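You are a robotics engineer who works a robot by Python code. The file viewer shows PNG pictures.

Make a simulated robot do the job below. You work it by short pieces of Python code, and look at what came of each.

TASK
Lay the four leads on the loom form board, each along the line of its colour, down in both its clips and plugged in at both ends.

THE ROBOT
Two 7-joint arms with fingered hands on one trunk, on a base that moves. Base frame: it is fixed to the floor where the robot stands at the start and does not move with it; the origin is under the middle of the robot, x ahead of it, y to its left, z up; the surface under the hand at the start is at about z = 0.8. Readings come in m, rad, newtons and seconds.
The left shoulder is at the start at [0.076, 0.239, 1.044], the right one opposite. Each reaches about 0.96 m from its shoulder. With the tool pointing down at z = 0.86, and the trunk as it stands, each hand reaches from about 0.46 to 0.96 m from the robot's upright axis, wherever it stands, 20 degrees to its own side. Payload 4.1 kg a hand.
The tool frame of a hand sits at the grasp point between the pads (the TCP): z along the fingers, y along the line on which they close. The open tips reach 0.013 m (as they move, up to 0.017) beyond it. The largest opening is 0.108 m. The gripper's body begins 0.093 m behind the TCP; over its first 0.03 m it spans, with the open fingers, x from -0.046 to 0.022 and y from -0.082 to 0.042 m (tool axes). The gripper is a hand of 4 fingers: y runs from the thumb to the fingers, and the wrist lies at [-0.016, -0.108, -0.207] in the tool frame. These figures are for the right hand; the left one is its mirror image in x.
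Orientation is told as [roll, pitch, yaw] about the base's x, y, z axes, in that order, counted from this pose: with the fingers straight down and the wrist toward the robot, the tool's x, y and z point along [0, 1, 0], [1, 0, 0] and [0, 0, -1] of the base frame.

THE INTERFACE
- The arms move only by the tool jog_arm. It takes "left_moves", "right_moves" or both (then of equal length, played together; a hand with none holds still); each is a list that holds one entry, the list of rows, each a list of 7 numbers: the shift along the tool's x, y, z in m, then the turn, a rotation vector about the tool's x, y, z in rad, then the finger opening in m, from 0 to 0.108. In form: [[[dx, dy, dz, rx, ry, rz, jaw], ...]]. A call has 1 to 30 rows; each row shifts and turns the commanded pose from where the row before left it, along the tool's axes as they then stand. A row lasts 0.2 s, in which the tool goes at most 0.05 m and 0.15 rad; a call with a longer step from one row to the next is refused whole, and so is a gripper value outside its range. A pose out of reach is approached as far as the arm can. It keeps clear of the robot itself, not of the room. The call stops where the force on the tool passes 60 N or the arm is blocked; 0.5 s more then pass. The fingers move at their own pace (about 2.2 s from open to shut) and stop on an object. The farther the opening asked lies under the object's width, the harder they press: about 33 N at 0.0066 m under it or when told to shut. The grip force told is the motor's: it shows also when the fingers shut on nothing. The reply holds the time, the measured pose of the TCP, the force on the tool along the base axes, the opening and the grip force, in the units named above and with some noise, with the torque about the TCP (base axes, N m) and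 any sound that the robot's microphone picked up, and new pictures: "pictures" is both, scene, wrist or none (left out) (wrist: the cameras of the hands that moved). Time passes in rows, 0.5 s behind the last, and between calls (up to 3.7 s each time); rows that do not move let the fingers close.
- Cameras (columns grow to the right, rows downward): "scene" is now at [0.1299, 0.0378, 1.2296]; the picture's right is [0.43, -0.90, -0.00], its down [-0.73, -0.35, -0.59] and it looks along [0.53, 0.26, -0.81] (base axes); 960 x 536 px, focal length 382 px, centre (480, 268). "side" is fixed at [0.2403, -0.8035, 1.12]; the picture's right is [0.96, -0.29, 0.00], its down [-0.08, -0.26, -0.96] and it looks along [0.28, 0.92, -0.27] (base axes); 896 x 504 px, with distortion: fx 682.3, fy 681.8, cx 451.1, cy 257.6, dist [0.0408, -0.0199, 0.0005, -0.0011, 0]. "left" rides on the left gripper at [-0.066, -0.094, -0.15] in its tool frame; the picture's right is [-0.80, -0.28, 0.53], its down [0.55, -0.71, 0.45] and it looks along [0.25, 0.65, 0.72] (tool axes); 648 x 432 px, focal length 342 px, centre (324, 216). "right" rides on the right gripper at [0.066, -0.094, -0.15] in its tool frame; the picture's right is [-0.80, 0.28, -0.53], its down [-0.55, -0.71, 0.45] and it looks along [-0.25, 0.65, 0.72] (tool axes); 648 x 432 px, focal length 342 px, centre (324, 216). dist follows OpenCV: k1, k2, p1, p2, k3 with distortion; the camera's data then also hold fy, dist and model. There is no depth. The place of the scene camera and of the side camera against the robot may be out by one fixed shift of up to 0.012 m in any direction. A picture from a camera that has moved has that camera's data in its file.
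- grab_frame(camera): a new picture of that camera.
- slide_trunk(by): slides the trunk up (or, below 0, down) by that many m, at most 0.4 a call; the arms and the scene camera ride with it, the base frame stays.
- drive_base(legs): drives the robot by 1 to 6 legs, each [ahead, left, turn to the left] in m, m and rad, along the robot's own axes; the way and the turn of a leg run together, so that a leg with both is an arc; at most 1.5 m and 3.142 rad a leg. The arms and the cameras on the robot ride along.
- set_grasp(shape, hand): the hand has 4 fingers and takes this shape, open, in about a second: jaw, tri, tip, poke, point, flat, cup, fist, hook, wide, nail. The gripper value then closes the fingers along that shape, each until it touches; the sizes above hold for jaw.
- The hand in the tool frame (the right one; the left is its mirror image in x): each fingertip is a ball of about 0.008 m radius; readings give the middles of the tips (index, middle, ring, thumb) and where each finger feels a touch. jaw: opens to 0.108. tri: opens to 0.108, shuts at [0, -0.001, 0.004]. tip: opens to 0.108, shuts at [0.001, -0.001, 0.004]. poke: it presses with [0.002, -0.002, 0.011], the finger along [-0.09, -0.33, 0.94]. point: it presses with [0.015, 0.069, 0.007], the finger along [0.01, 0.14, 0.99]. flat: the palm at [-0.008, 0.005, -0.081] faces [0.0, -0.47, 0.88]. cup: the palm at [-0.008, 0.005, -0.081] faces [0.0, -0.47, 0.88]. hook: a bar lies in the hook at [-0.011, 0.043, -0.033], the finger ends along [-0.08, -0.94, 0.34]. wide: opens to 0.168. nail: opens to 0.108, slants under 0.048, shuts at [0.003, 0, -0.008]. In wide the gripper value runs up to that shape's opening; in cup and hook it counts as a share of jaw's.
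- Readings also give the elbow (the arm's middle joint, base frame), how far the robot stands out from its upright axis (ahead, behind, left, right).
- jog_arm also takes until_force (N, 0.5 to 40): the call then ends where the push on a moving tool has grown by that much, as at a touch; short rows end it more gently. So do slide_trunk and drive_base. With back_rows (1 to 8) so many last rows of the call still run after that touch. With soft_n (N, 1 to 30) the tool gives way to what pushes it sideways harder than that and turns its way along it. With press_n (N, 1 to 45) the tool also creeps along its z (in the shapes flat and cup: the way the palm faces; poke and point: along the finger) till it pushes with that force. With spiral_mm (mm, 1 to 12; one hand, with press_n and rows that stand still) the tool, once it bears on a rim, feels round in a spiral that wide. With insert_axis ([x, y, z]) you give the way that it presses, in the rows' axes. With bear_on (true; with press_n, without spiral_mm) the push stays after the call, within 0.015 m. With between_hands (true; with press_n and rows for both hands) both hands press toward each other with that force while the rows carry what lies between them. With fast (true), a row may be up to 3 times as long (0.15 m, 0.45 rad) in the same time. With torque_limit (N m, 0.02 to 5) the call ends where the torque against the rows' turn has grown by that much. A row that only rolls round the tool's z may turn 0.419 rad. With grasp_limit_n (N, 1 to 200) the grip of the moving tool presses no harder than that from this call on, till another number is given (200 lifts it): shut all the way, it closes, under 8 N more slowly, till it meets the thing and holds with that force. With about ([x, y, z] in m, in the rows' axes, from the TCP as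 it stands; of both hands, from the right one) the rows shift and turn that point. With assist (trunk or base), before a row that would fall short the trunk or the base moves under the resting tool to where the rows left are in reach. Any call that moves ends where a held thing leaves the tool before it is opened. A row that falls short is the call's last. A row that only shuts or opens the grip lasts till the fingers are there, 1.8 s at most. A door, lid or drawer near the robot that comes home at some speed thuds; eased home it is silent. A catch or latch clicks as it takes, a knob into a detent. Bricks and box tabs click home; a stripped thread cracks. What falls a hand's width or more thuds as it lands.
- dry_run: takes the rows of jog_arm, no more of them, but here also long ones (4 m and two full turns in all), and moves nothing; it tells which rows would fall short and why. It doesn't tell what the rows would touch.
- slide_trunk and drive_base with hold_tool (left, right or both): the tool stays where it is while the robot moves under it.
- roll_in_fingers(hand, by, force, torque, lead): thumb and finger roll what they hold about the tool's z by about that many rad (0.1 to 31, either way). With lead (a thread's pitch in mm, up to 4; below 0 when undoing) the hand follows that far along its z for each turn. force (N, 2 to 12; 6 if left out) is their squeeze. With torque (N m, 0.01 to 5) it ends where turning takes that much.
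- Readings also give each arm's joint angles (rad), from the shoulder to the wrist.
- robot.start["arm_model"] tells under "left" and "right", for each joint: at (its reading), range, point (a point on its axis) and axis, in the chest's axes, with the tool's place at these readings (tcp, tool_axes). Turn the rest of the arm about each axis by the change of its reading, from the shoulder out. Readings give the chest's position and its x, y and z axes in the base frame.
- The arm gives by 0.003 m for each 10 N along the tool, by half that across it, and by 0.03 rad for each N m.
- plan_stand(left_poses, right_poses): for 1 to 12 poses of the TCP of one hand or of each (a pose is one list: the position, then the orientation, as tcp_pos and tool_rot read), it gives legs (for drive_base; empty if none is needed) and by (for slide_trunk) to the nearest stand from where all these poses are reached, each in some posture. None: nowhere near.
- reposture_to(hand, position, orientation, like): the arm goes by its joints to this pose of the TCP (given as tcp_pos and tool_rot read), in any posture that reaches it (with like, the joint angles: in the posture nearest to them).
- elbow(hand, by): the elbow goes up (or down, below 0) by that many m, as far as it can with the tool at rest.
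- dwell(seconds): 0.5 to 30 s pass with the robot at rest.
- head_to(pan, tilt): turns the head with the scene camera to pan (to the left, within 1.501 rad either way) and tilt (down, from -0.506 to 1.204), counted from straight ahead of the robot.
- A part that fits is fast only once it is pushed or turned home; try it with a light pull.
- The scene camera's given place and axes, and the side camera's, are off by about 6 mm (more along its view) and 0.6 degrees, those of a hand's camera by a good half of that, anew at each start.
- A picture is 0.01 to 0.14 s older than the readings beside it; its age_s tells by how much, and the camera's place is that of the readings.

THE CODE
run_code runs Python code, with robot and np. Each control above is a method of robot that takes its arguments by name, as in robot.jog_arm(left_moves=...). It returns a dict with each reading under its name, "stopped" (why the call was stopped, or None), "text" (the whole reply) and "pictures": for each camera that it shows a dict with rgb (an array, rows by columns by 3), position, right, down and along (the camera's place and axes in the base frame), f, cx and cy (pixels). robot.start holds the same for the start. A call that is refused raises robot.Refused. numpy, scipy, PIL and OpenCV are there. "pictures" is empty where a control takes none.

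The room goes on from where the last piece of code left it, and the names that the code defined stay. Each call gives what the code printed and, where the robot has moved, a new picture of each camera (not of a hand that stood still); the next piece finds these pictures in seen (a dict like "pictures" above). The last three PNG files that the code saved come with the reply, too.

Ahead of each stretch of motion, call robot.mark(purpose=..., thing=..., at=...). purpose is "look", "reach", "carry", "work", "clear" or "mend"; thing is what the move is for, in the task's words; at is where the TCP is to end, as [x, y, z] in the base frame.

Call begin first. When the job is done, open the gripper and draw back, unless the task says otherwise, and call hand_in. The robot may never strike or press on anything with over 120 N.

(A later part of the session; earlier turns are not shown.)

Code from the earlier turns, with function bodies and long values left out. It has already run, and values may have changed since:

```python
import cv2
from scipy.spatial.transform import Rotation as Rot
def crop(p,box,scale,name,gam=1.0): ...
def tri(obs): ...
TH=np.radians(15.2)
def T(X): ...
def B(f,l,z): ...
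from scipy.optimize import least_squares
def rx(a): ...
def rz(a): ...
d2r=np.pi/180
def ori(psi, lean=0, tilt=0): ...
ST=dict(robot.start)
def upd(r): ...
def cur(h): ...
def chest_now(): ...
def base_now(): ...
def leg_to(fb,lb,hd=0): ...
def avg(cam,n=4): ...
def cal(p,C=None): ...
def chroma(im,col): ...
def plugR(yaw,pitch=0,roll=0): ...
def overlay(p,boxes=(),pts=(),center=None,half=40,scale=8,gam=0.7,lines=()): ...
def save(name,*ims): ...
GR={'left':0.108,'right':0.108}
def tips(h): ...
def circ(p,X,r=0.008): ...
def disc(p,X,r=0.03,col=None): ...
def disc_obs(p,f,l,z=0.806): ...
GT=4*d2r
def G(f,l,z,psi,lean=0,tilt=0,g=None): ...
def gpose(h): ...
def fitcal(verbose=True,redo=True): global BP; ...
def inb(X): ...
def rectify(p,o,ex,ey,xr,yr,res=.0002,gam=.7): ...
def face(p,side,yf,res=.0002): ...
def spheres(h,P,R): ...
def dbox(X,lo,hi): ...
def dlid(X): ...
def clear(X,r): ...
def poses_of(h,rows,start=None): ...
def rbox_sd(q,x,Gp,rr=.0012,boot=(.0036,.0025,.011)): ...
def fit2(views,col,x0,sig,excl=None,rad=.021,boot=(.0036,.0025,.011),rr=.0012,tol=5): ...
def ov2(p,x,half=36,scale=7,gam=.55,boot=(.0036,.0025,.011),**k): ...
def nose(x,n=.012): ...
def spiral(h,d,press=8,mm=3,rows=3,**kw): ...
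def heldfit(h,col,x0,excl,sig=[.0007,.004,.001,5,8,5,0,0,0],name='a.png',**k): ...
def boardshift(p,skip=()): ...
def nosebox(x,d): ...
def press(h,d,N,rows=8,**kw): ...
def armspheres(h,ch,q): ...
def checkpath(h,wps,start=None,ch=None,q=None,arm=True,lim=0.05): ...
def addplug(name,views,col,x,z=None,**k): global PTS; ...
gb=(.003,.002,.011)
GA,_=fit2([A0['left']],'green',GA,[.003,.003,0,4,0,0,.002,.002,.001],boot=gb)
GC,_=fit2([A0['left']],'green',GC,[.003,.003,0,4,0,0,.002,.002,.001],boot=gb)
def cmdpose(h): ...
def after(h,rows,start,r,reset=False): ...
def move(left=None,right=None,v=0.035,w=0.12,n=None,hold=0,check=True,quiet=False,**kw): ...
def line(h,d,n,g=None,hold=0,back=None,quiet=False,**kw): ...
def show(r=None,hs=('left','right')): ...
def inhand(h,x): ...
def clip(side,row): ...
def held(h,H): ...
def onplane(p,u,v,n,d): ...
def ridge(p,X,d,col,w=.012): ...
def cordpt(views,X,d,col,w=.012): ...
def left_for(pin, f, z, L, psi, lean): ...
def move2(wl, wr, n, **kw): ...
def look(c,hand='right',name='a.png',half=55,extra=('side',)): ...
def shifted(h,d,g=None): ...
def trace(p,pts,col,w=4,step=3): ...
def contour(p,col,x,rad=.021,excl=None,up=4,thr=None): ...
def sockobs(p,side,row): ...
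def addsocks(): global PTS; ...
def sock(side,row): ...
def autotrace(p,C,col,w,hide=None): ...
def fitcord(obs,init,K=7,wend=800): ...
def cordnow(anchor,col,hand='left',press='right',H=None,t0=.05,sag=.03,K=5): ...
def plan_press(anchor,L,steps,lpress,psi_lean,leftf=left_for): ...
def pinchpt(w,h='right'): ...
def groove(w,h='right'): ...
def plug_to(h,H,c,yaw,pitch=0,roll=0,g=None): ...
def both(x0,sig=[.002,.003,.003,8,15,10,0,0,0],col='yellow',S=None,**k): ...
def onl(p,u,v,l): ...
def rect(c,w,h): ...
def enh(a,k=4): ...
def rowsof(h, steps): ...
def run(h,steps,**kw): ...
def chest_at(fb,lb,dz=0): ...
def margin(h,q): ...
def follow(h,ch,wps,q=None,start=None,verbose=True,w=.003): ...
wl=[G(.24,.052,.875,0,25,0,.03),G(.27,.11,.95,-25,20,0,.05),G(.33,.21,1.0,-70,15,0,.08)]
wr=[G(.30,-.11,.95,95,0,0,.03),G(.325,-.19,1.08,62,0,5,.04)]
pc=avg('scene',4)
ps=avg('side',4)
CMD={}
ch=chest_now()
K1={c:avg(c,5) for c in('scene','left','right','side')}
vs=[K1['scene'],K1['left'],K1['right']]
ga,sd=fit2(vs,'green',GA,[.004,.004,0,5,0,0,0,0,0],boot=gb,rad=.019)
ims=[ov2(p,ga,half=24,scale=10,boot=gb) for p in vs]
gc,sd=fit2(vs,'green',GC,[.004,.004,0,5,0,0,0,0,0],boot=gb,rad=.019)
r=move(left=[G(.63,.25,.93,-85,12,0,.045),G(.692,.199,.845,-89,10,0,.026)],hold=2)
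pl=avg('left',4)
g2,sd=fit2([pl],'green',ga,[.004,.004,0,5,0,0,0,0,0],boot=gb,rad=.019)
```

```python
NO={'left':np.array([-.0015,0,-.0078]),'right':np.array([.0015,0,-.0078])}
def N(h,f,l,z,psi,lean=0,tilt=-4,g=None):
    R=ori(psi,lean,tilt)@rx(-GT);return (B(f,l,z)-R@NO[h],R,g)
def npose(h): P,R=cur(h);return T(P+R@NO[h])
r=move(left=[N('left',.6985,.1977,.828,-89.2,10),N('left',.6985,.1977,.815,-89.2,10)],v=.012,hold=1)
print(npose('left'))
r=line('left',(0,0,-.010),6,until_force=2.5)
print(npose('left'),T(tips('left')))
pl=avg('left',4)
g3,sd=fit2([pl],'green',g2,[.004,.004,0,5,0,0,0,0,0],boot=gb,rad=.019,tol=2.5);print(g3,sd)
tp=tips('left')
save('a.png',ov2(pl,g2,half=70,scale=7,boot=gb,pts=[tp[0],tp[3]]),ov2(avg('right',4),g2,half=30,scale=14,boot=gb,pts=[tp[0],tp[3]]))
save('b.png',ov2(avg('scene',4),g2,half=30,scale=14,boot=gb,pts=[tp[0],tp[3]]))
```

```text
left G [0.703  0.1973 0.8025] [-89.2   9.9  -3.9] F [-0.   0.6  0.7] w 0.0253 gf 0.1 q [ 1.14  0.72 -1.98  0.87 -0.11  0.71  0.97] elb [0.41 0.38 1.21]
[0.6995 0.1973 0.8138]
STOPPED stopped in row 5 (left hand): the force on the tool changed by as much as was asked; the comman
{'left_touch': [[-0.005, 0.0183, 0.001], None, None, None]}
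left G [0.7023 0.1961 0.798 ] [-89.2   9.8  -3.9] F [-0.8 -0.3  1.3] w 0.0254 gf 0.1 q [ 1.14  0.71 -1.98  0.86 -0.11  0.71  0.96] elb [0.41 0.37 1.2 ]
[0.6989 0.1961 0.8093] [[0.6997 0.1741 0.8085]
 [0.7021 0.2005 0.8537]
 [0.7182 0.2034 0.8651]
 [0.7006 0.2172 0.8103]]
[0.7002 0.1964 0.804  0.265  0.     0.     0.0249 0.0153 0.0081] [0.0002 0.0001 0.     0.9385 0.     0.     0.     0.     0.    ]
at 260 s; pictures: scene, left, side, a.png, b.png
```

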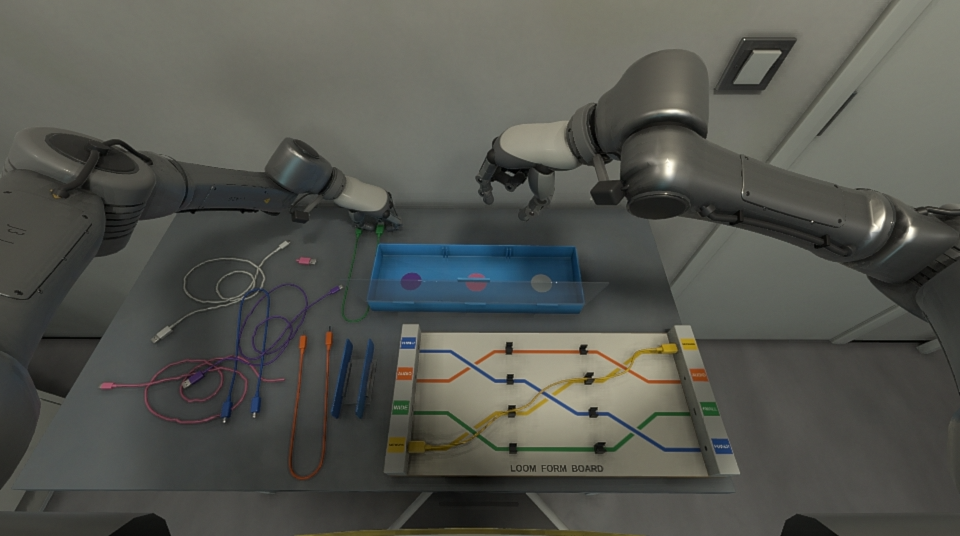

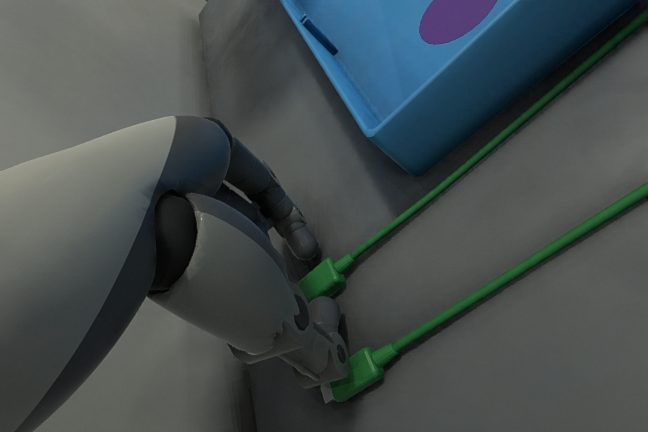

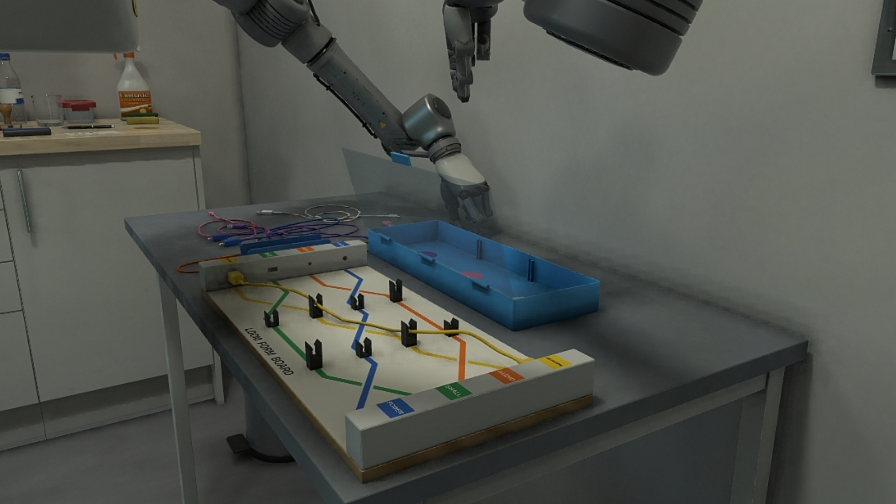

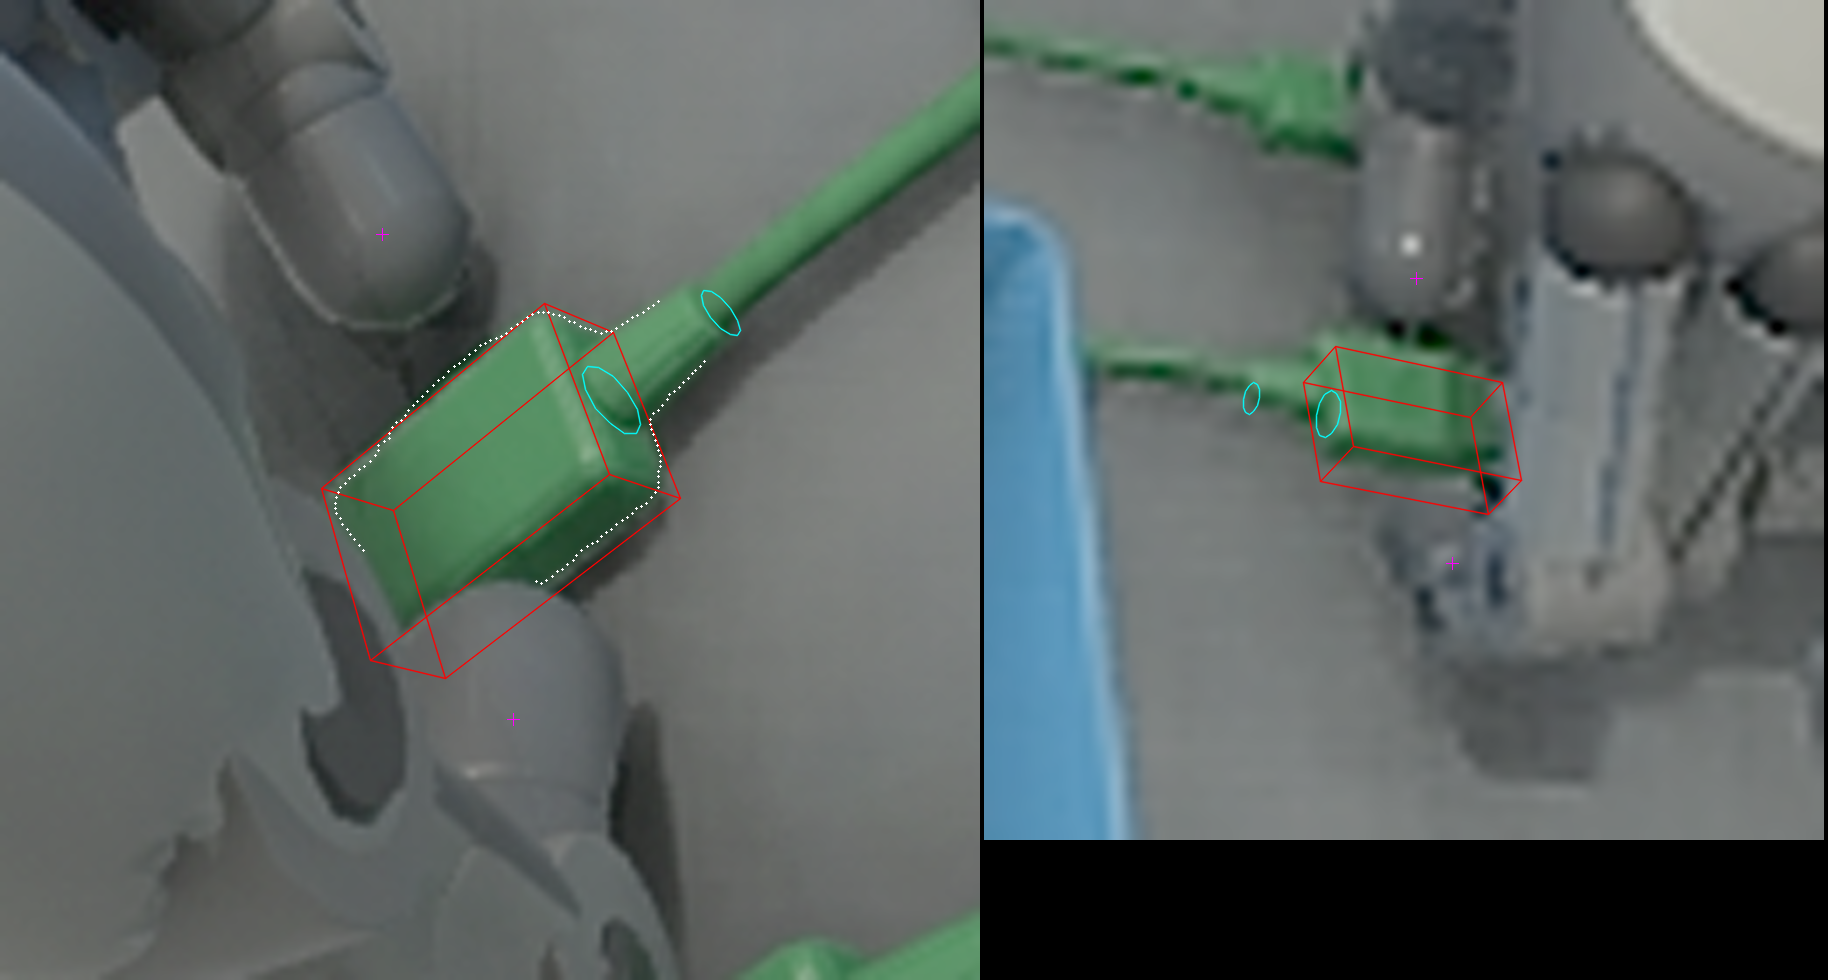

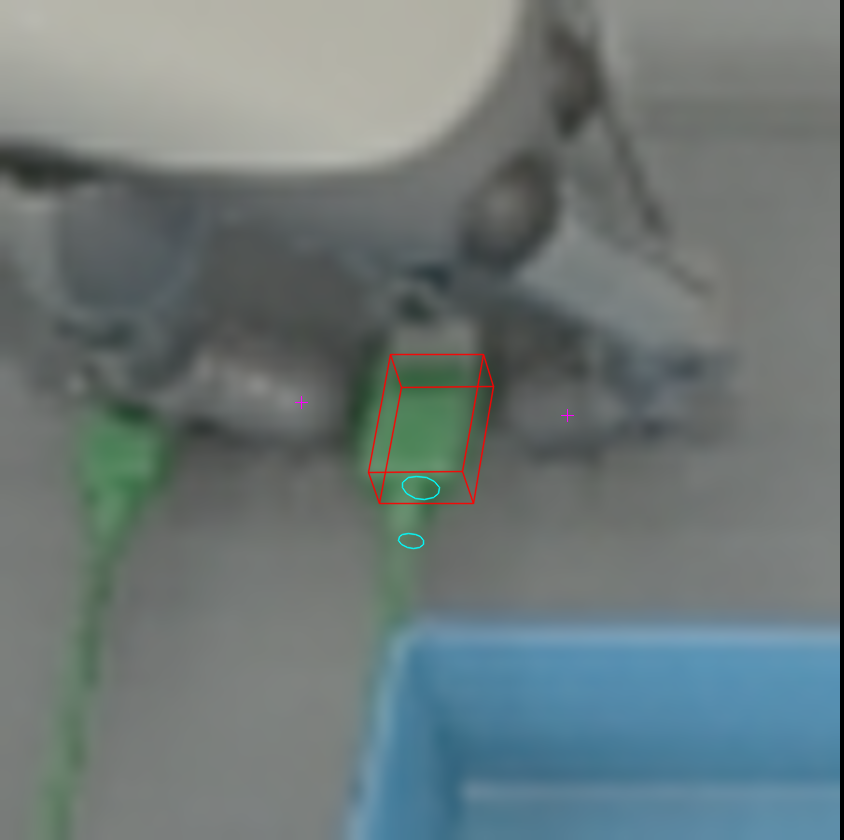

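```python
P,R=cur('left');ax=[float(v) for v in R.T@np.array([0,0,-1.])]
r=upd(robot.jog_arm(left_moves=[[[0.]*6+[0.0]]*3],press_n=3,insert_axis=ax,grasp_limit_n=6));GR['left']=0.;CMD['left']=None;show(r,('left',))
print(npose('left'),T(tips('left')),ST['left_fingertips'])
pl=avg('left',4);tp=tips('left')
g3,sd=fit2([pl],'green',g3,[.003,.003,.001,5,5,8,0,0,0],boot=gb,rad=.019,tol=4);print(g3,sd)
save('a.png',ov2(pl,g3,half=60,scale=7,boot=gb,pts=[tp[0],tp[3]]),ov2(avg('right',4),g3,half=30,scale=14,boot=gb,pts=[tp[0],tp[3]]))
```

```text
{'left_touch': [[-0.0027, 0.0088, -0.0063], None, None, [-0.0015, -0.007, -0.0078]]}
left G [0.7021 0.1975 0.7971] [-89.2   9.8  -3.9] F [-0.4 -0.2  2.8] w 0.0128 gf 6.4 q [ 1.13  0.71 -1.98  0.85 -0.11  0.71  0.96] elb [0.41 0.37 1.2 ]
[0.6986 0.1975 0.8084] [[0.6975 0.1834 0.8087]
 [0.6992 0.2006 0.8638]
 [0.7164 0.2032 0.8748]
 [0.6985 0.2117 0.8095]] [[-0.0026, 0.0141, -0.0082], [0.0085, -0.003, -0.0623], [0.0273, -0.0056, -0.0702], [-0.0014, -0.0142, -0.0089]]
[ 0.7011  0.1957  0.8042  1.9958 -0.6137 -1.2409  0.0249  0.0153  0.0081] [0.0006 0.0007 0.0009 1.9719 2.7337 3.3942 0.     0.     0.    ]
at 263 s; pictures: scene, left, side, a.png
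```

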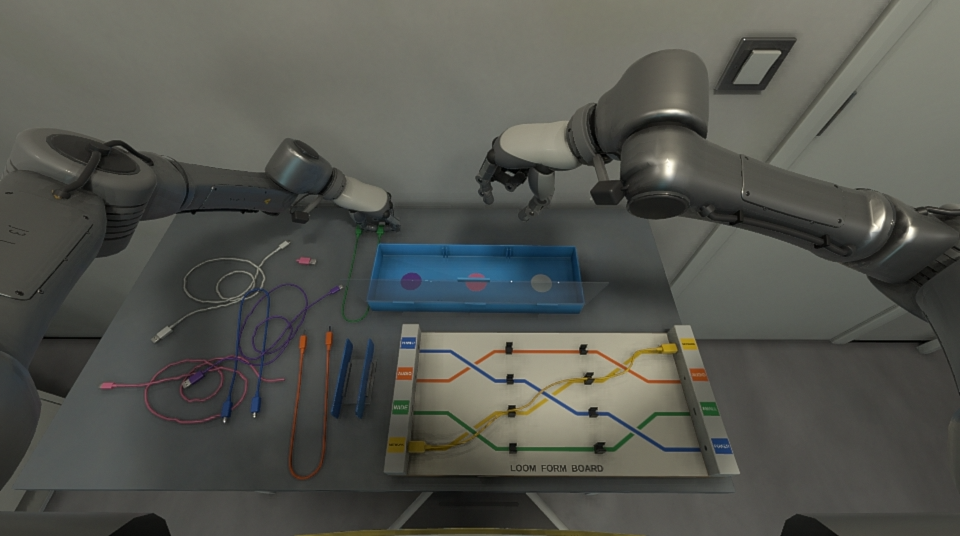

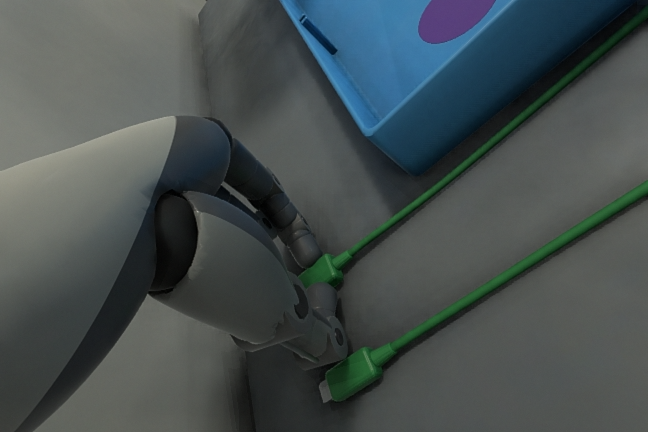

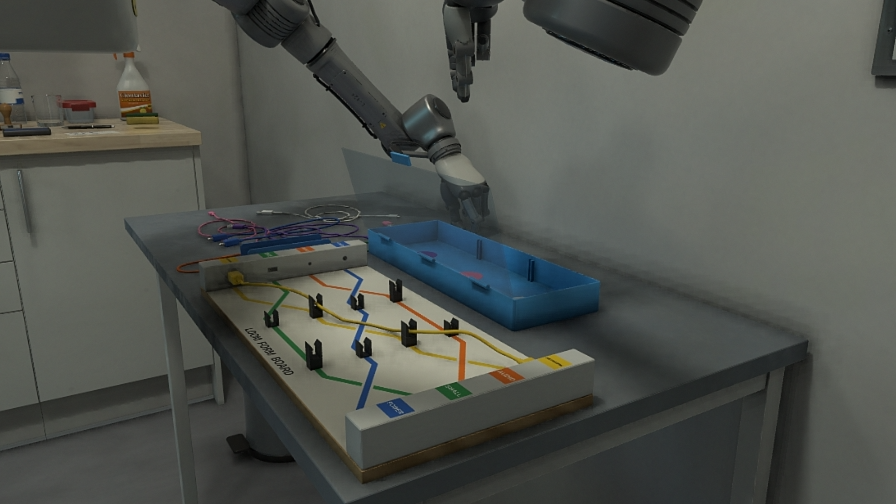

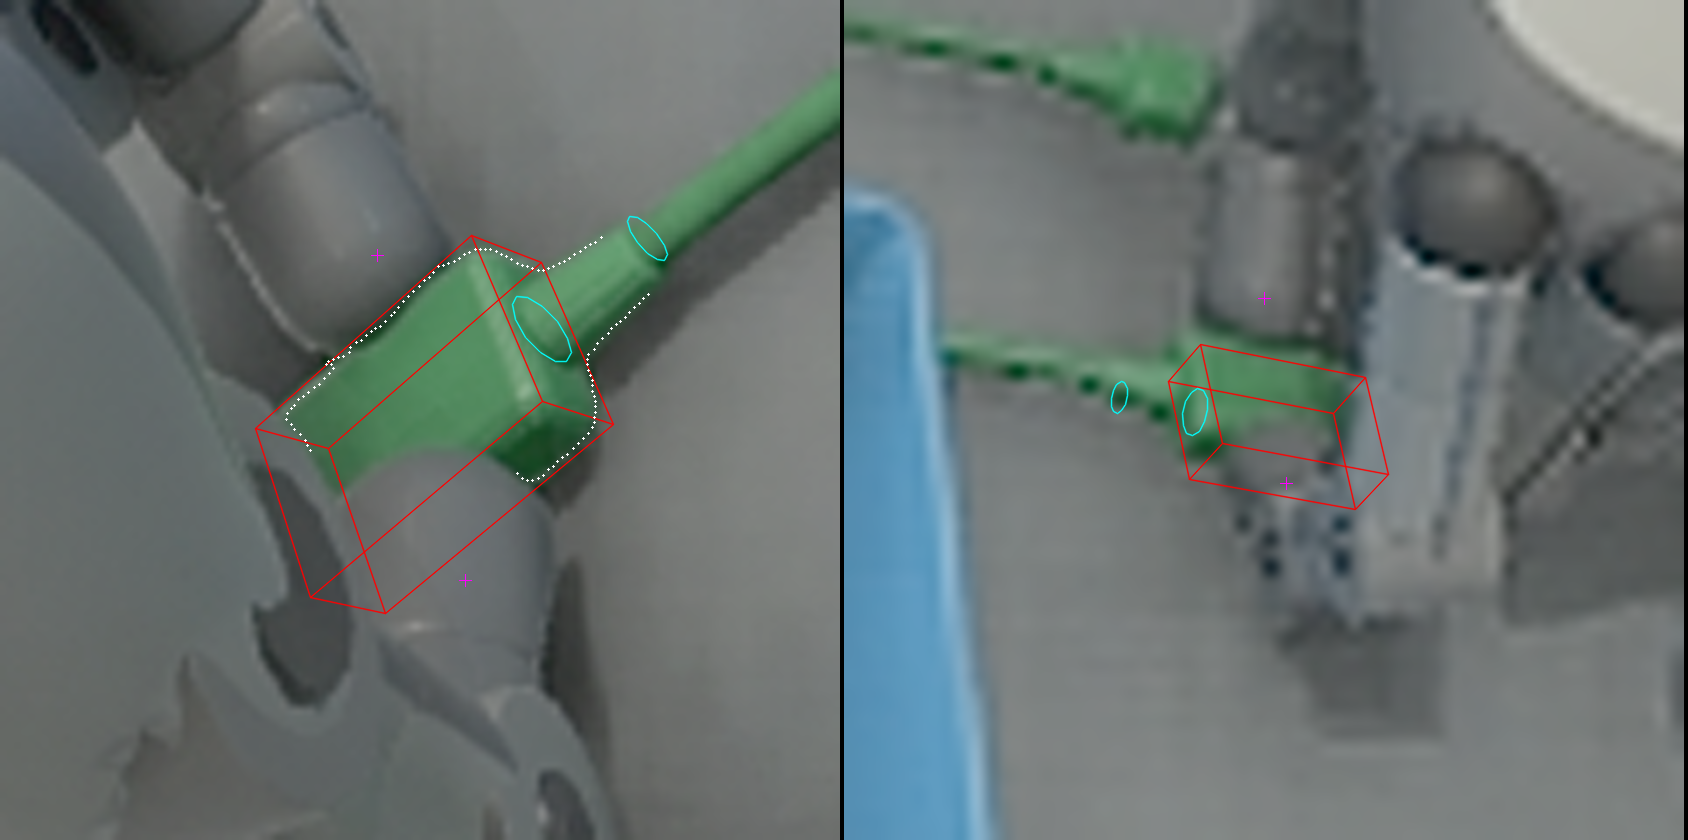

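```python
robot.mark(purpose='carry',thing='green lead',at=[float(v) for v in B(.60,.26,1.38)])
r=line('left',(0,0.002,.032),4,hold=1)
print(npose('left'),T(tips('left')),ST['left_fingertips'])
pl=avg('left',4);tp=tips('left');pr=avg('right',4)
g4=g3.copy();g4[:3]=npose('left')+[.002,-.001,-.004]
pl['excl']=[(295,285),(312,282),(326,281),(338,290),(345,330),(295,330)]
g4,sd=fit2([pl],'green',g4,[.003,.001,.003,5,8,8,0,0,0],boot=gb,rad=.019,tol=5);print(g4,sd)
save('a.png',ov2(pl,g4,half=60,scale=7,boot=gb,pts=[tp[0],tp[3]]),ov2(pr,g4,half=30,scale=14,boot=gb,pts=[tp[0],tp[3]]))
```

```text
{'left_touch': [[-0.0025, 0.0092, -0.0079], None, None, [-0.0016, -0.0069, -0.0076]]}
left G [0.7042 0.1997 0.8269] [-89.2   9.8  -3.9] F [-0.4  0.3 -0.1] w 0.0125 gf 6.1 q [ 1.18  0.77 -1.98  0.94 -0.14  0.7   1.  ] elb [0.41 0.39 1.23]
[0.7007 0.1997 0.8382] [[0.6995 0.1856 0.8385]
 [0.7016 0.2025 0.8948]
 [0.7184 0.205  0.9056]
 [0.7006 0.2139 0.8393]] [[-0.0026, 0.0141, -0.0082], [0.009, -0.0027, -0.0634], [0.0274, -0.0052, -0.0712], [-0.0014, -0.0142, -0.0089]]
[ 0.6996  0.1985  0.8323  1.7124 -1.969   1.5524  0.0249  0.0153  0.0081] [0.0007 0.0008 0.0012 3.4662 4.2939 4.1516 0.     0.     0.    ]
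at 264 s; pictures: scene, left, side, a.png
```

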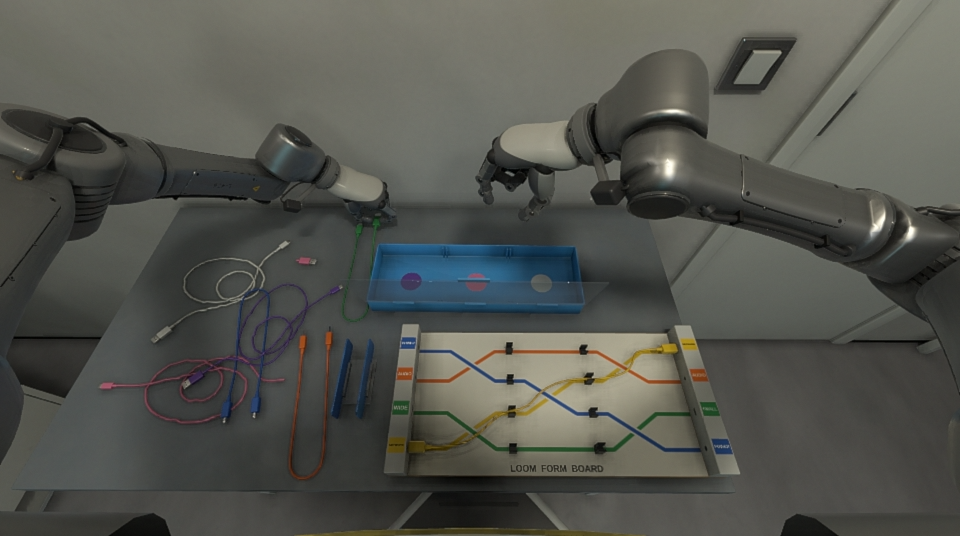

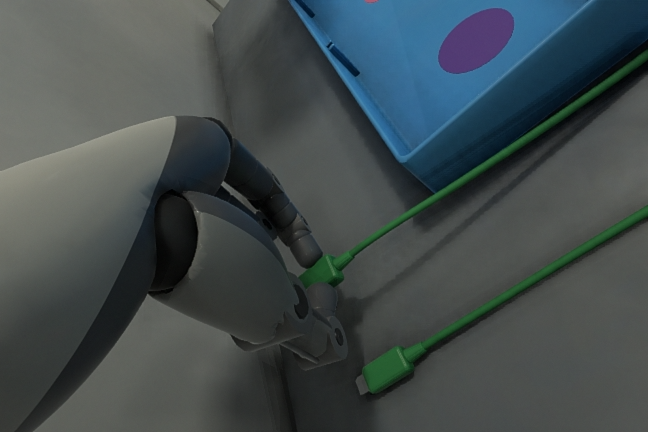

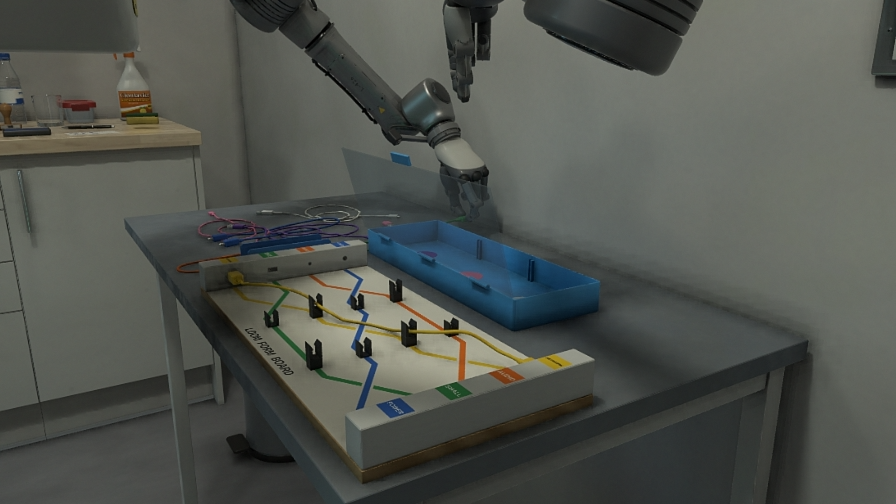

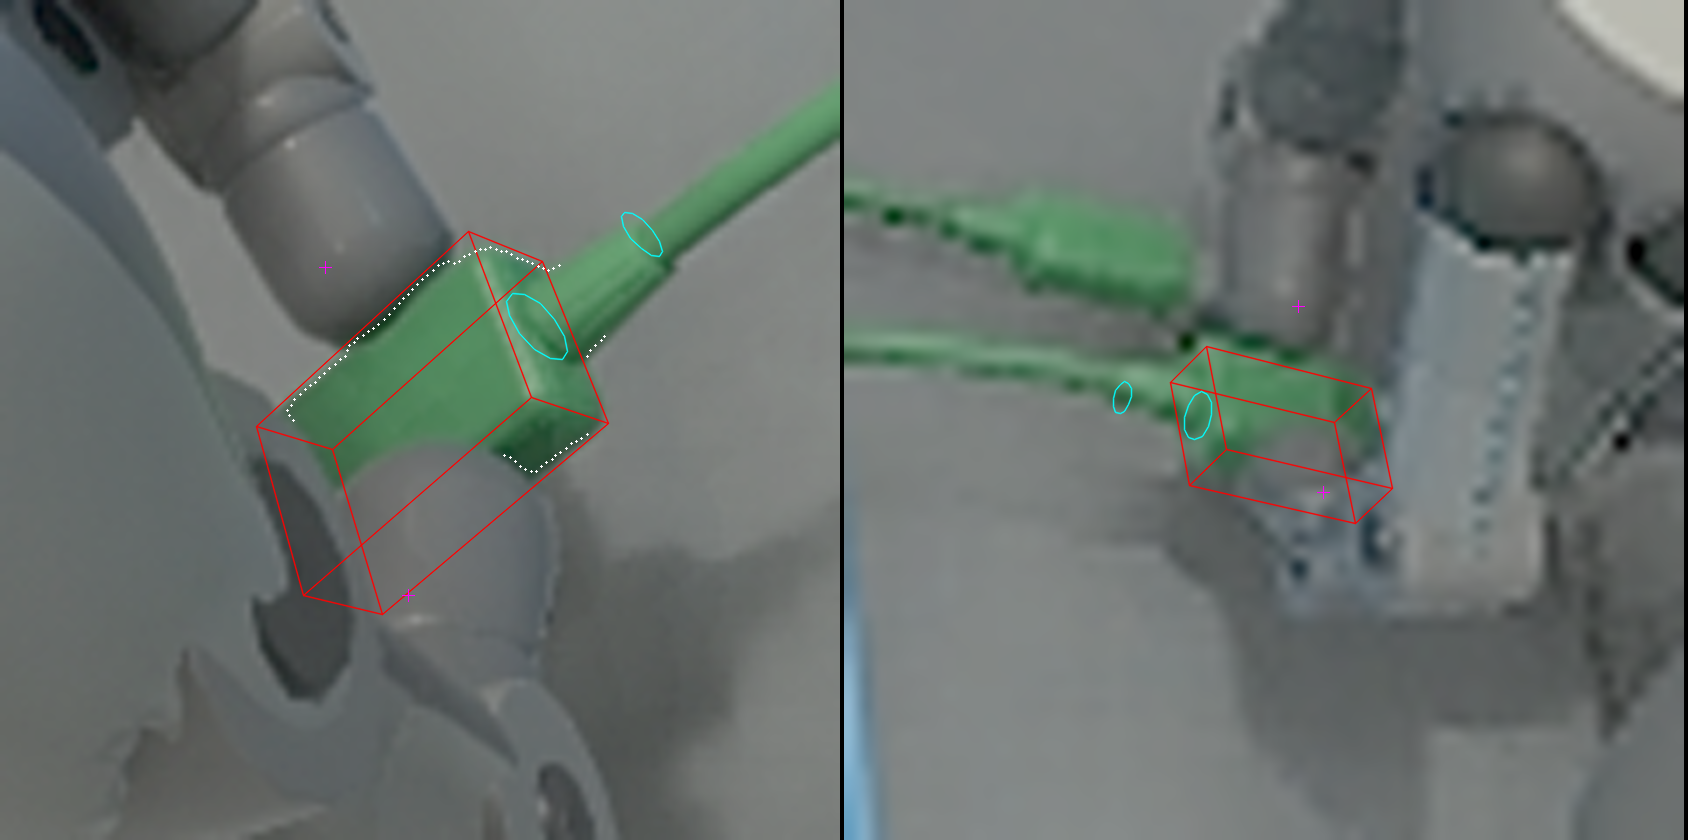

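```python
HL=inhand('left',g4)
wl=[N('left',.690,.225,.93,-88,18),N('left',.675,.245,1.12,-82,35,0),N('left',.665,.255,1.28,-75,48,8),N('left',.65,.26,1.375,-70,52,12)]
q=follow('left',chest_now(),wl)
r=move(left=wl,v=.026,hold=2)
print(npose('left'),ST['left_fingertips'])
```

```text
[0.694 0.225 0.923] err 0.0000 marg 0.60 q [ 1.29  1.02 -1.94  1.29 -0.24  0.53  1.02] elb [0.38 0.45 1.3 ] {'wall': 0.035}
[0.681 0.245 1.114] err 0.0000 marg 0.64 q [ 1.51  1.38 -1.9   1.73 -0.36  0.28  1.12] elb [0.3  0.52 1.4 ] {}
[0.672 0.256 1.276] err 0.0000 marg 0.61 q [ 1.79  1.58 -1.94  1.91 -0.42  0.13  1.28] elb [0.22 0.54 1.46] {}
[0.657 0.261 1.372] err 0.0001 marg 0.24 q [ 2.29  1.62 -2.33  1.93 -0.53  0.09  1.54] elb [0.19 0.53 1.51] {}
{'left_touch': [[-0.0018, 0.0081, -0.0075], None, None, [-0.0025, -0.008, -0.007]]}
left G [0.6575 0.2613 1.3718] [-70.1  52.3  11.8] F [-0.2  0.  -0.3] w 0.0127 gf 6.4 q [ 2.34  1.62 -2.36  1.93 -0.61  0.1   1.62] elb [0.18 0.53 1.51]
[0.6472 0.2598 1.3775] [[-0.0026, 0.0141, -0.0082], [0.009, -0.0027, -0.0634], [0.0274, -0.0052, -0.0712], [-0.0014, -0.0142, -0.0089]]
at 271 s; pictures: scene, left, side
```

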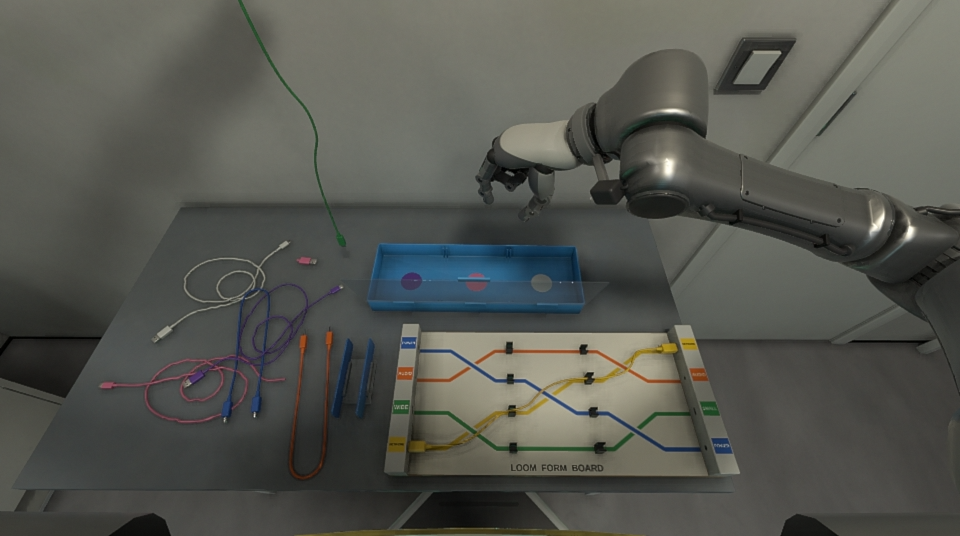

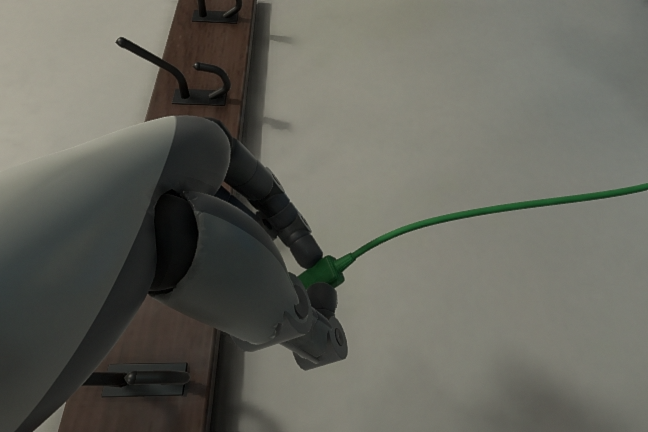

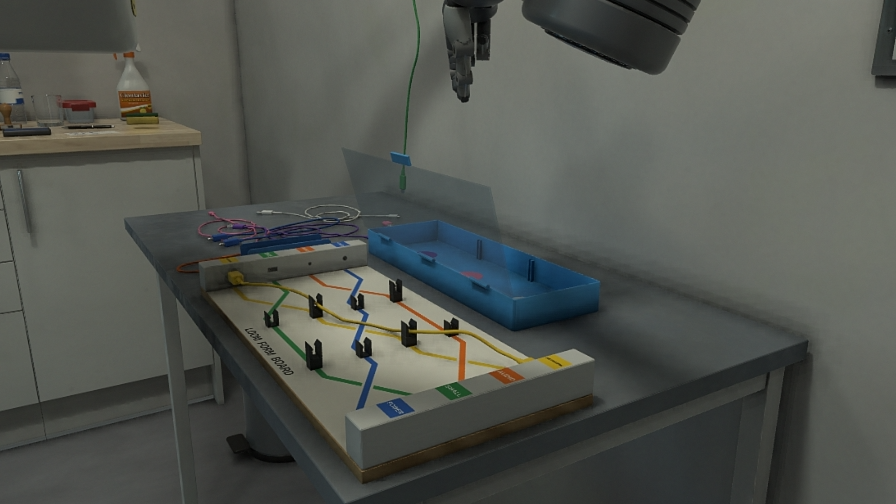

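```python
def blob(p,col,c,half=25):
    x0,y0=int(c[0]-half),int(c[1]-half);ch=chroma(p['rgb'][y0:y0+2*half,x0:x0+2*half],col).astype(np.float32)
    b=cv2.GaussianBlur(ch,(0,0),2.5);v,u=np.unravel_index(b.argmax(),b.shape);return u+x0,v+y0
for i in range(3):
    pc=avg('scene',1);ps=avg('side',1)
    a=blob(pc,'green',(341,240));b=blob(ps,'green',(402,182));X,e=tri([(cal(pc),*a),(cal(ps),*b)]);print(a,b,T(X),e)
pc=avg('scene',4);ps=avg('side',4);pr=avg('right',4)
save('a.png',overlay(pc,center=X,half=20,scale=12),overlay(ps,center=X,half=25,scale=10),overlay(pr,center=X,half=25,scale=10))
save('b.png',pr['rgb'])
```

```text
(np.int64(341), np.int64(233)) (np.int64(410), np.int64(181)) [0.6048 0.2379 0.9057] [0.0001679754593016703, 0.00016797545930169062]
(np.int64(341), np.int64(233)) (np.int64(410), np.int64(180)) [0.6039 0.237  0.9075] [0.0002939433386083083, 0.00029394333860850225]
(np.int64(341), np.int64(233)) (np.int64(410), np.int64(180)) [0.6039 0.237  0.9075] [0.0002939433386083083, 0.00029394333860850225]
at 273 s; pictures: a.png, b.png
```

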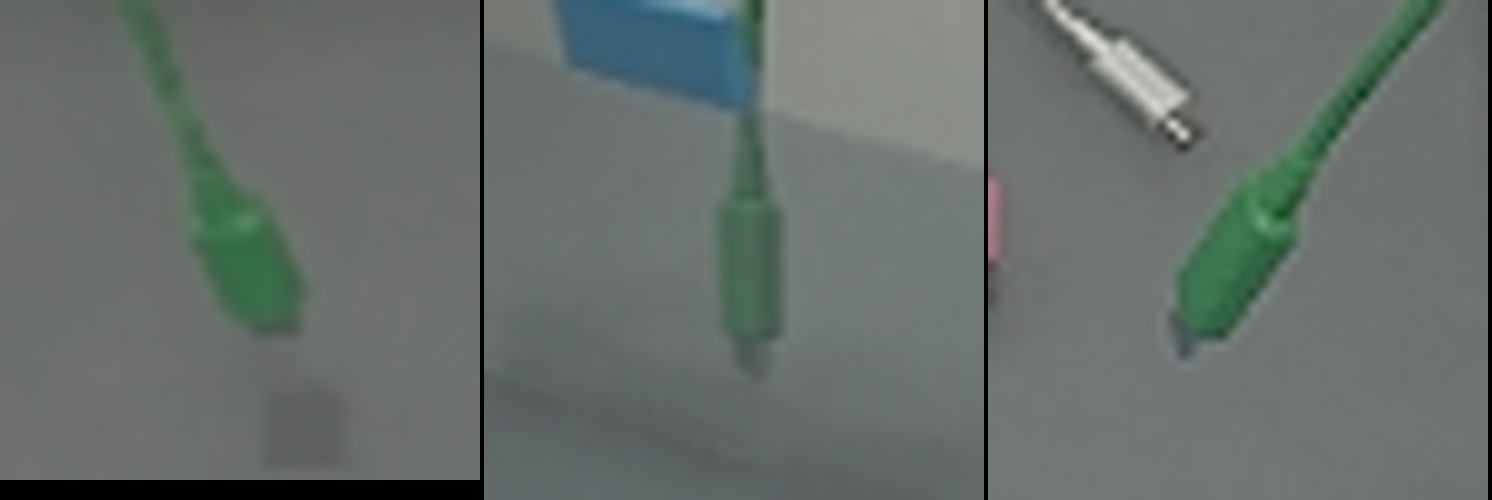

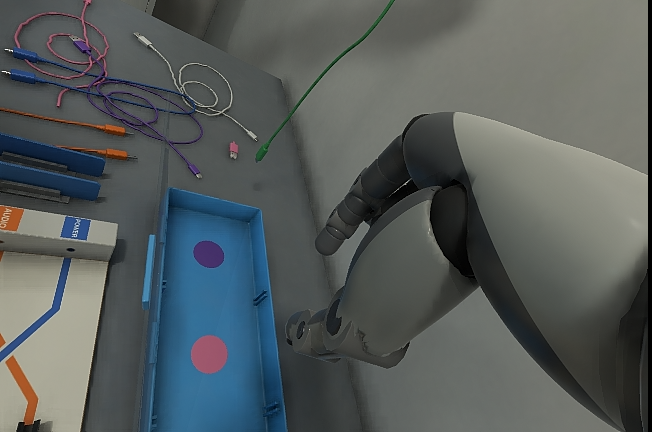

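```python
import warnings;warnings.simplefilter('ignore')
def R2x(R):
    a=Rot.from_matrix(rz(-TH)@R).as_euler('ZYX',degrees=True);return np.array([a[0],-a[1],a[2]])
def fit3(views,col,x0,sp=.004,sr=(25,10,10),rad=.021,boot=gb,rr=.0015,tol=5,it=2):
    x=np.array(x0,float);sp=np.ones(3)*sp;sr=np.array(sr)*d2r;c0=x[:3].copy();R0_=plugR(*x[3:6]);y0=np.full(6,1e-3)
    mk=lambda y:np.r_[c0+y[:3]*sp,R2x(R0_@Rot.from_rotvec(y[3:]*sr).as_matrix()),x[6:]]
    for k in range(it):
        xx=mk(y0);data=[]
        for p in views:
            Gp=contour(p,col,xx,rad,p.get('excl'));q=cal(p);Gp=Gp[np.abs(rbox_sd(q,xx,Gp,rr,boot))<(tol if k==0 else 2.5)];data.append((q,Gp));p['cont']=Gp
        def f(y):
            xx=mk(y);r=np.concatenate([rbox_sd(q,xx,Gp,rr,boot) for q,Gp in data])/.6
            return np.r_[np.sign(r)*np.sqrt(np.log1p(r*r))*.5,y]
        s=least_squares(f,y0,max_nfev=40);y0=s.x
    sd=np.sqrt(np.diag(np.linalg.inv(s.jac.T@s.jac)))*np.r_[sp,sr/d2r];return mk(y0),sd,s.cost/len(s.fun)
def axes(x): R=plugR(*x[3:6]);return 'nose',np.round(T(R[:,0]),2),'up',np.round(T(R[:,2]),2)
for yaw in(160,200,240):
    x0=np.r_[T(X),yaw,-89,0,GC[6:]]
    xs,sd,c=fit3([pc,ps,pr],'green',x0);print(xs[:3],axes(xs),np.round(sd,4),c)
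    if yaw==200: hang=xs;save('a.png',ov2(pc,xs,half=20,scale=12,boot=gb),ov2(ps,xs,half=25,scale=10,boot=gb),ov2(pr,xs,half=25,scale=10,boot=gb))
print(axes(np.r_[0,0,0,R2x(cur('left')[1]@HL[1])]))
b0,_=base_now()
for fb,lb in[(-.25,-.033),(-.25,-.10)]:
    ch=chest_at(fb,lb);d=B(fb-b0[0],lb-b0[1],0);print('base',fb,lb)
    P,R=cur('left');print('left')
    follow('left',ch,[N('left',.36,.12,1.385,-50,50,12),N('left',.33,.10,1.1,-25,30,5),N('left',.295,.03,.87,0,10),N('left',.295,.064,.835,0,10),G(.27,0,.92,-40,0),G(.24,-.0845,.83,-66,0,-4),G(.24,-.15,.88,-80,0),G(.24,-.22,.83,-90,0,-4)],start=(P+d,R))
    P,R=cur('right');print('right')
    follow('right',ch,[G(.25,-.08,1.0,5,35,15),G(.28,.04,.93,-40,65),G(.32,.09,.915,-40,65),G(.28,-.15,.95,-10,10),G(.28,-.27,.92,0,-25),G(.12,-.37,.83,24,-25),G(.24,-.42,.87,0,-25),G(.295,-.37,.83,0,-25)],start=(P+d,R))
```

```text
[0.6034 0.2373 0.9068] ('nose', array([ 0.01,  0.02, -1.  ]), 'up', array([-1.  ,  0.07, -0.  ])) [0.0005 0.0008 0.0008 4.5578 1.5075 2.7371] 0.047197316434390575
[0.6035 0.2374 0.9065] ('nose', array([ 0.01,  0.03, -1.  ]), 'up', array([-1.  ,  0.02, -0.01])) [0.0005 0.0008 0.0007 4.8077 2.051  2.3158] 0.04678031058199931
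[0.6036 0.2371 0.9063] ('nose', array([ 0.  , -0.01, -1.  ]), 'up', array([-0.47, -0.88,  0.01])) [0.0006 0.0007 0.0007 9.8318 2.9771 1.582 ] 0.06458685763463684
('nose', array([0.67, 0.4 , 0.63]), 'up', array([-0.68, -0.04,  0.74]))
base -0.25 -0.033
left
[0.366 0.123 1.381] err 0.0750 marg 0.03 q [ 2.74  1.14 -2.54  1.86 -1.3   0.28  2.97] elb [-0.04  0.39  1.66] {}
[0.333 0.104 1.094] err 0.1646 marg 0.03 q [ 2.14  0.93 -2.54  1.76 -0.94  0.07  2.97] elb [0.12 0.36 1.55] {}
[0.295 0.033 0.863] err 0.1747 marg 0.03 q [ 1.69  0.36 -2.44  2.01  0.53 -1.09  2.52] elb [0.23 0.2  1.35] {}
[0.295 0.067 0.828] err 0.0000 marg 0.07 q [ 1.61  0.39 -2.49  1.96  0.42 -1.08  2.54] elb [0.23 0.22 1.33] {'Lblk': 0.004, 'div': 0.035}
[0.27  0.    0.924] err 0.0000 marg 0.06 q [ 1.71  0.63 -2.45  2.05 -0.22 -0.68  2.37] elb [0.21 0.29 1.39] {'Lblk': 0.015}
[ 0.24  -0.084  0.834] err 0.0000 marg 0.13 q [ 1.54  0.41 -2.35  1.71 -0.41 -0.34  2.24] elb [0.23 0.23 1.3 ] {}
[ 0.24  -0.15   0.884] err 0.0000 marg 0.26 q [ 1.55  0.4  -2.18  1.63 -0.51 -0.11  2.14] elb [0.23 0.22 1.31] {}
[ 0.24  -0.22   0.834] err 0.0000 marg 0.40 q [ 1.47  0.16 -2.14  1.29 -0.48  0.13  2.03] elb [0.22 0.14 1.25] {}
right
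[ 0.249 -0.082  1.003] err 0.0000 marg 0.10 q [ 0.08  0.45 -0.68  2.37  0.05 -1.03  1.05] elb [-0.12 -0.42  0.96] {}
[0.277 0.037 0.932] err 0.0001 marg 0.03 q [-0.34 -0.37 -0.6   1.74 -1.06 -0.49  1.9 ] elb [-0.26 -0.11  0.97] {}
[0.317 0.087 0.917] err 0.0000 marg 0.03 q [-0.15 -0.37 -0.59  1.51 -1.24 -0.54  2.19] elb [-0.2  -0.12  0.96] {}
[ 0.28  -0.151  0.954] err 0.0001 marg 0.13 q [ 0.21  0.24 -0.61  2.22 -0.15 -1.67  0.92] elb [-0.07 -0.34  0.95] {}
[ 0.28  -0.268  0.924] err 0.0000 marg 0.26 q [ 0.26  0.5  -0.76  2.14 -0.26 -1.74  0.65] elb [-0.05 -0.43  0.98] {}
[ 0.119 -0.369  0.834] err 0.0000 marg 0.21 q [-0.35  0.97 -0.73  2.27 -0.42 -0.93  0.7 ] elb [-0.27 -0.57  1.09] {}
[ 0.24  -0.418  0.874] err 0.0000 marg 0.25 q [-0.02  0.84 -0.61  2.15 -0.15 -1.35  0.75] elb [-0.16 -0.55  1.04] {'Rblk': -0.003}
[ 0.295 -0.368  0.834] err 0.0000 marg 0.43 q [ 0.13  0.69 -0.71  1.94 -0.2  -1.34  0.75] elb [-0.1  -0.5   1.01] {'Rblk': -0.008}
base -0.25 -0.1
left
[0.366 0.123 1.381] err 0.0007 marg 0.03 q [ 1.12  1.08 -0.24  2.11 -2.2   1.49  2.97] elb [0.1  0.42 1.31] {}
[0.333 0.104 1.094] err 0.0124 marg 0.03 q [ 0.51  0.49 -0.09  2.27 -2.83  1.78  2.97] elb [0.04 0.3  1.03] {}
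[0.295 0.033 0.863] err 0.1016 marg 0.03 q [ 0.08  0.14  0.04  1.95 -2.83  1.36  2.97] elb [-0.12  0.19  0.93] {}
[0.295 0.067 0.828] err 0.0941 marg 0.03 q [ 0.04  0.17  0.05  1.89 -2.83  1.26  2.97] elb [-0.13  0.21  0.93] {'Lblk': 0.004, 'div': 0.035}
[0.27  0.    0.924] err 0.0585 marg 0.03 q [ 0.2   0.25 -0.11  2.01 -2.56  1.48  2.81] elb [-0.07  0.23  0.95] {'Lblk': 0.015}
[ 0.24  -0.084  0.834] err 0.0000 marg 0.27 q [ 0.24  0.21 -0.34  1.72 -2.44  1.36  2.45] elb [-0.05  0.2   0.95] {}
[ 0.24  -0.15   0.884] err 0.0000 marg 0.46 q [ 0.37  0.14 -0.39  1.66 -2.32  1.43  2.34] elb [-0.01  0.17  0.97] {}
[ 0.24  -0.22   0.834] err 0.0000 marg 0.42 q [ 0.47  0.02 -0.5   1.38 -2.36  1.37  2.19] elb [0.02 0.12 0.98] {}
right
[ 0.249 -0.082  1.003] err 0.0000 marg 0.13 q [ 0.15  0.32 -0.8   2.29 -0.1  -1.09  1.11] elb [-0.1  -0.43  0.95] {}
[0.277 0.037 0.932] err 0.0001 marg 0.03 q [-0.25 -0.37 -0.7   1.58 -1.29 -0.59  2.2 ] elb [-0.23 -0.18  0.96] {}
[0.317 0.087 0.917] err 0.0000 marg 0.03 q [-0.01 -0.37 -0.7   1.34 -1.34 -0.69  2.43] elb [-0.16 -0.18  0.96] {}
[ 0.28  -0.151  0.954] err 0.0001 marg 0.08 q [ 0.23  0.06 -0.67  2.12 -0.29 -1.68  0.9 ] elb [-0.06 -0.34  0.94] {}
[ 0.28  -0.268  0.924] err 0.0000 marg 0.20 q [ 0.3   0.32 -0.81  2.05 -0.38 -1.8   0.61] elb [-0.04 -0.43  0.96] {}
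[ 0.119 -0.369  0.834] err 0.0000 marg 0.22 q [-0.24  0.84 -0.88  2.29 -0.48 -1.12  0.65] elb [-0.24 -0.61  1.04] {}
[ 0.24  -0.418  0.874] err 0.0000 marg 0.23 q [ 0.04  0.68 -0.69  2.16 -0.26 -1.49  0.7 ] elb [-0.14 -0.56  1.  ] {'Rblk': -0.003}
[ 0.295 -0.368  0.834] err 0.0000 marg 0.43 q [ 0.17  0.54 -0.76  1.92 -0.29 -1.45  0.74] elb [-0.08 -0.51  0.98] {'Rblk': -0.008}
at 273 s; pictures: a.png
```

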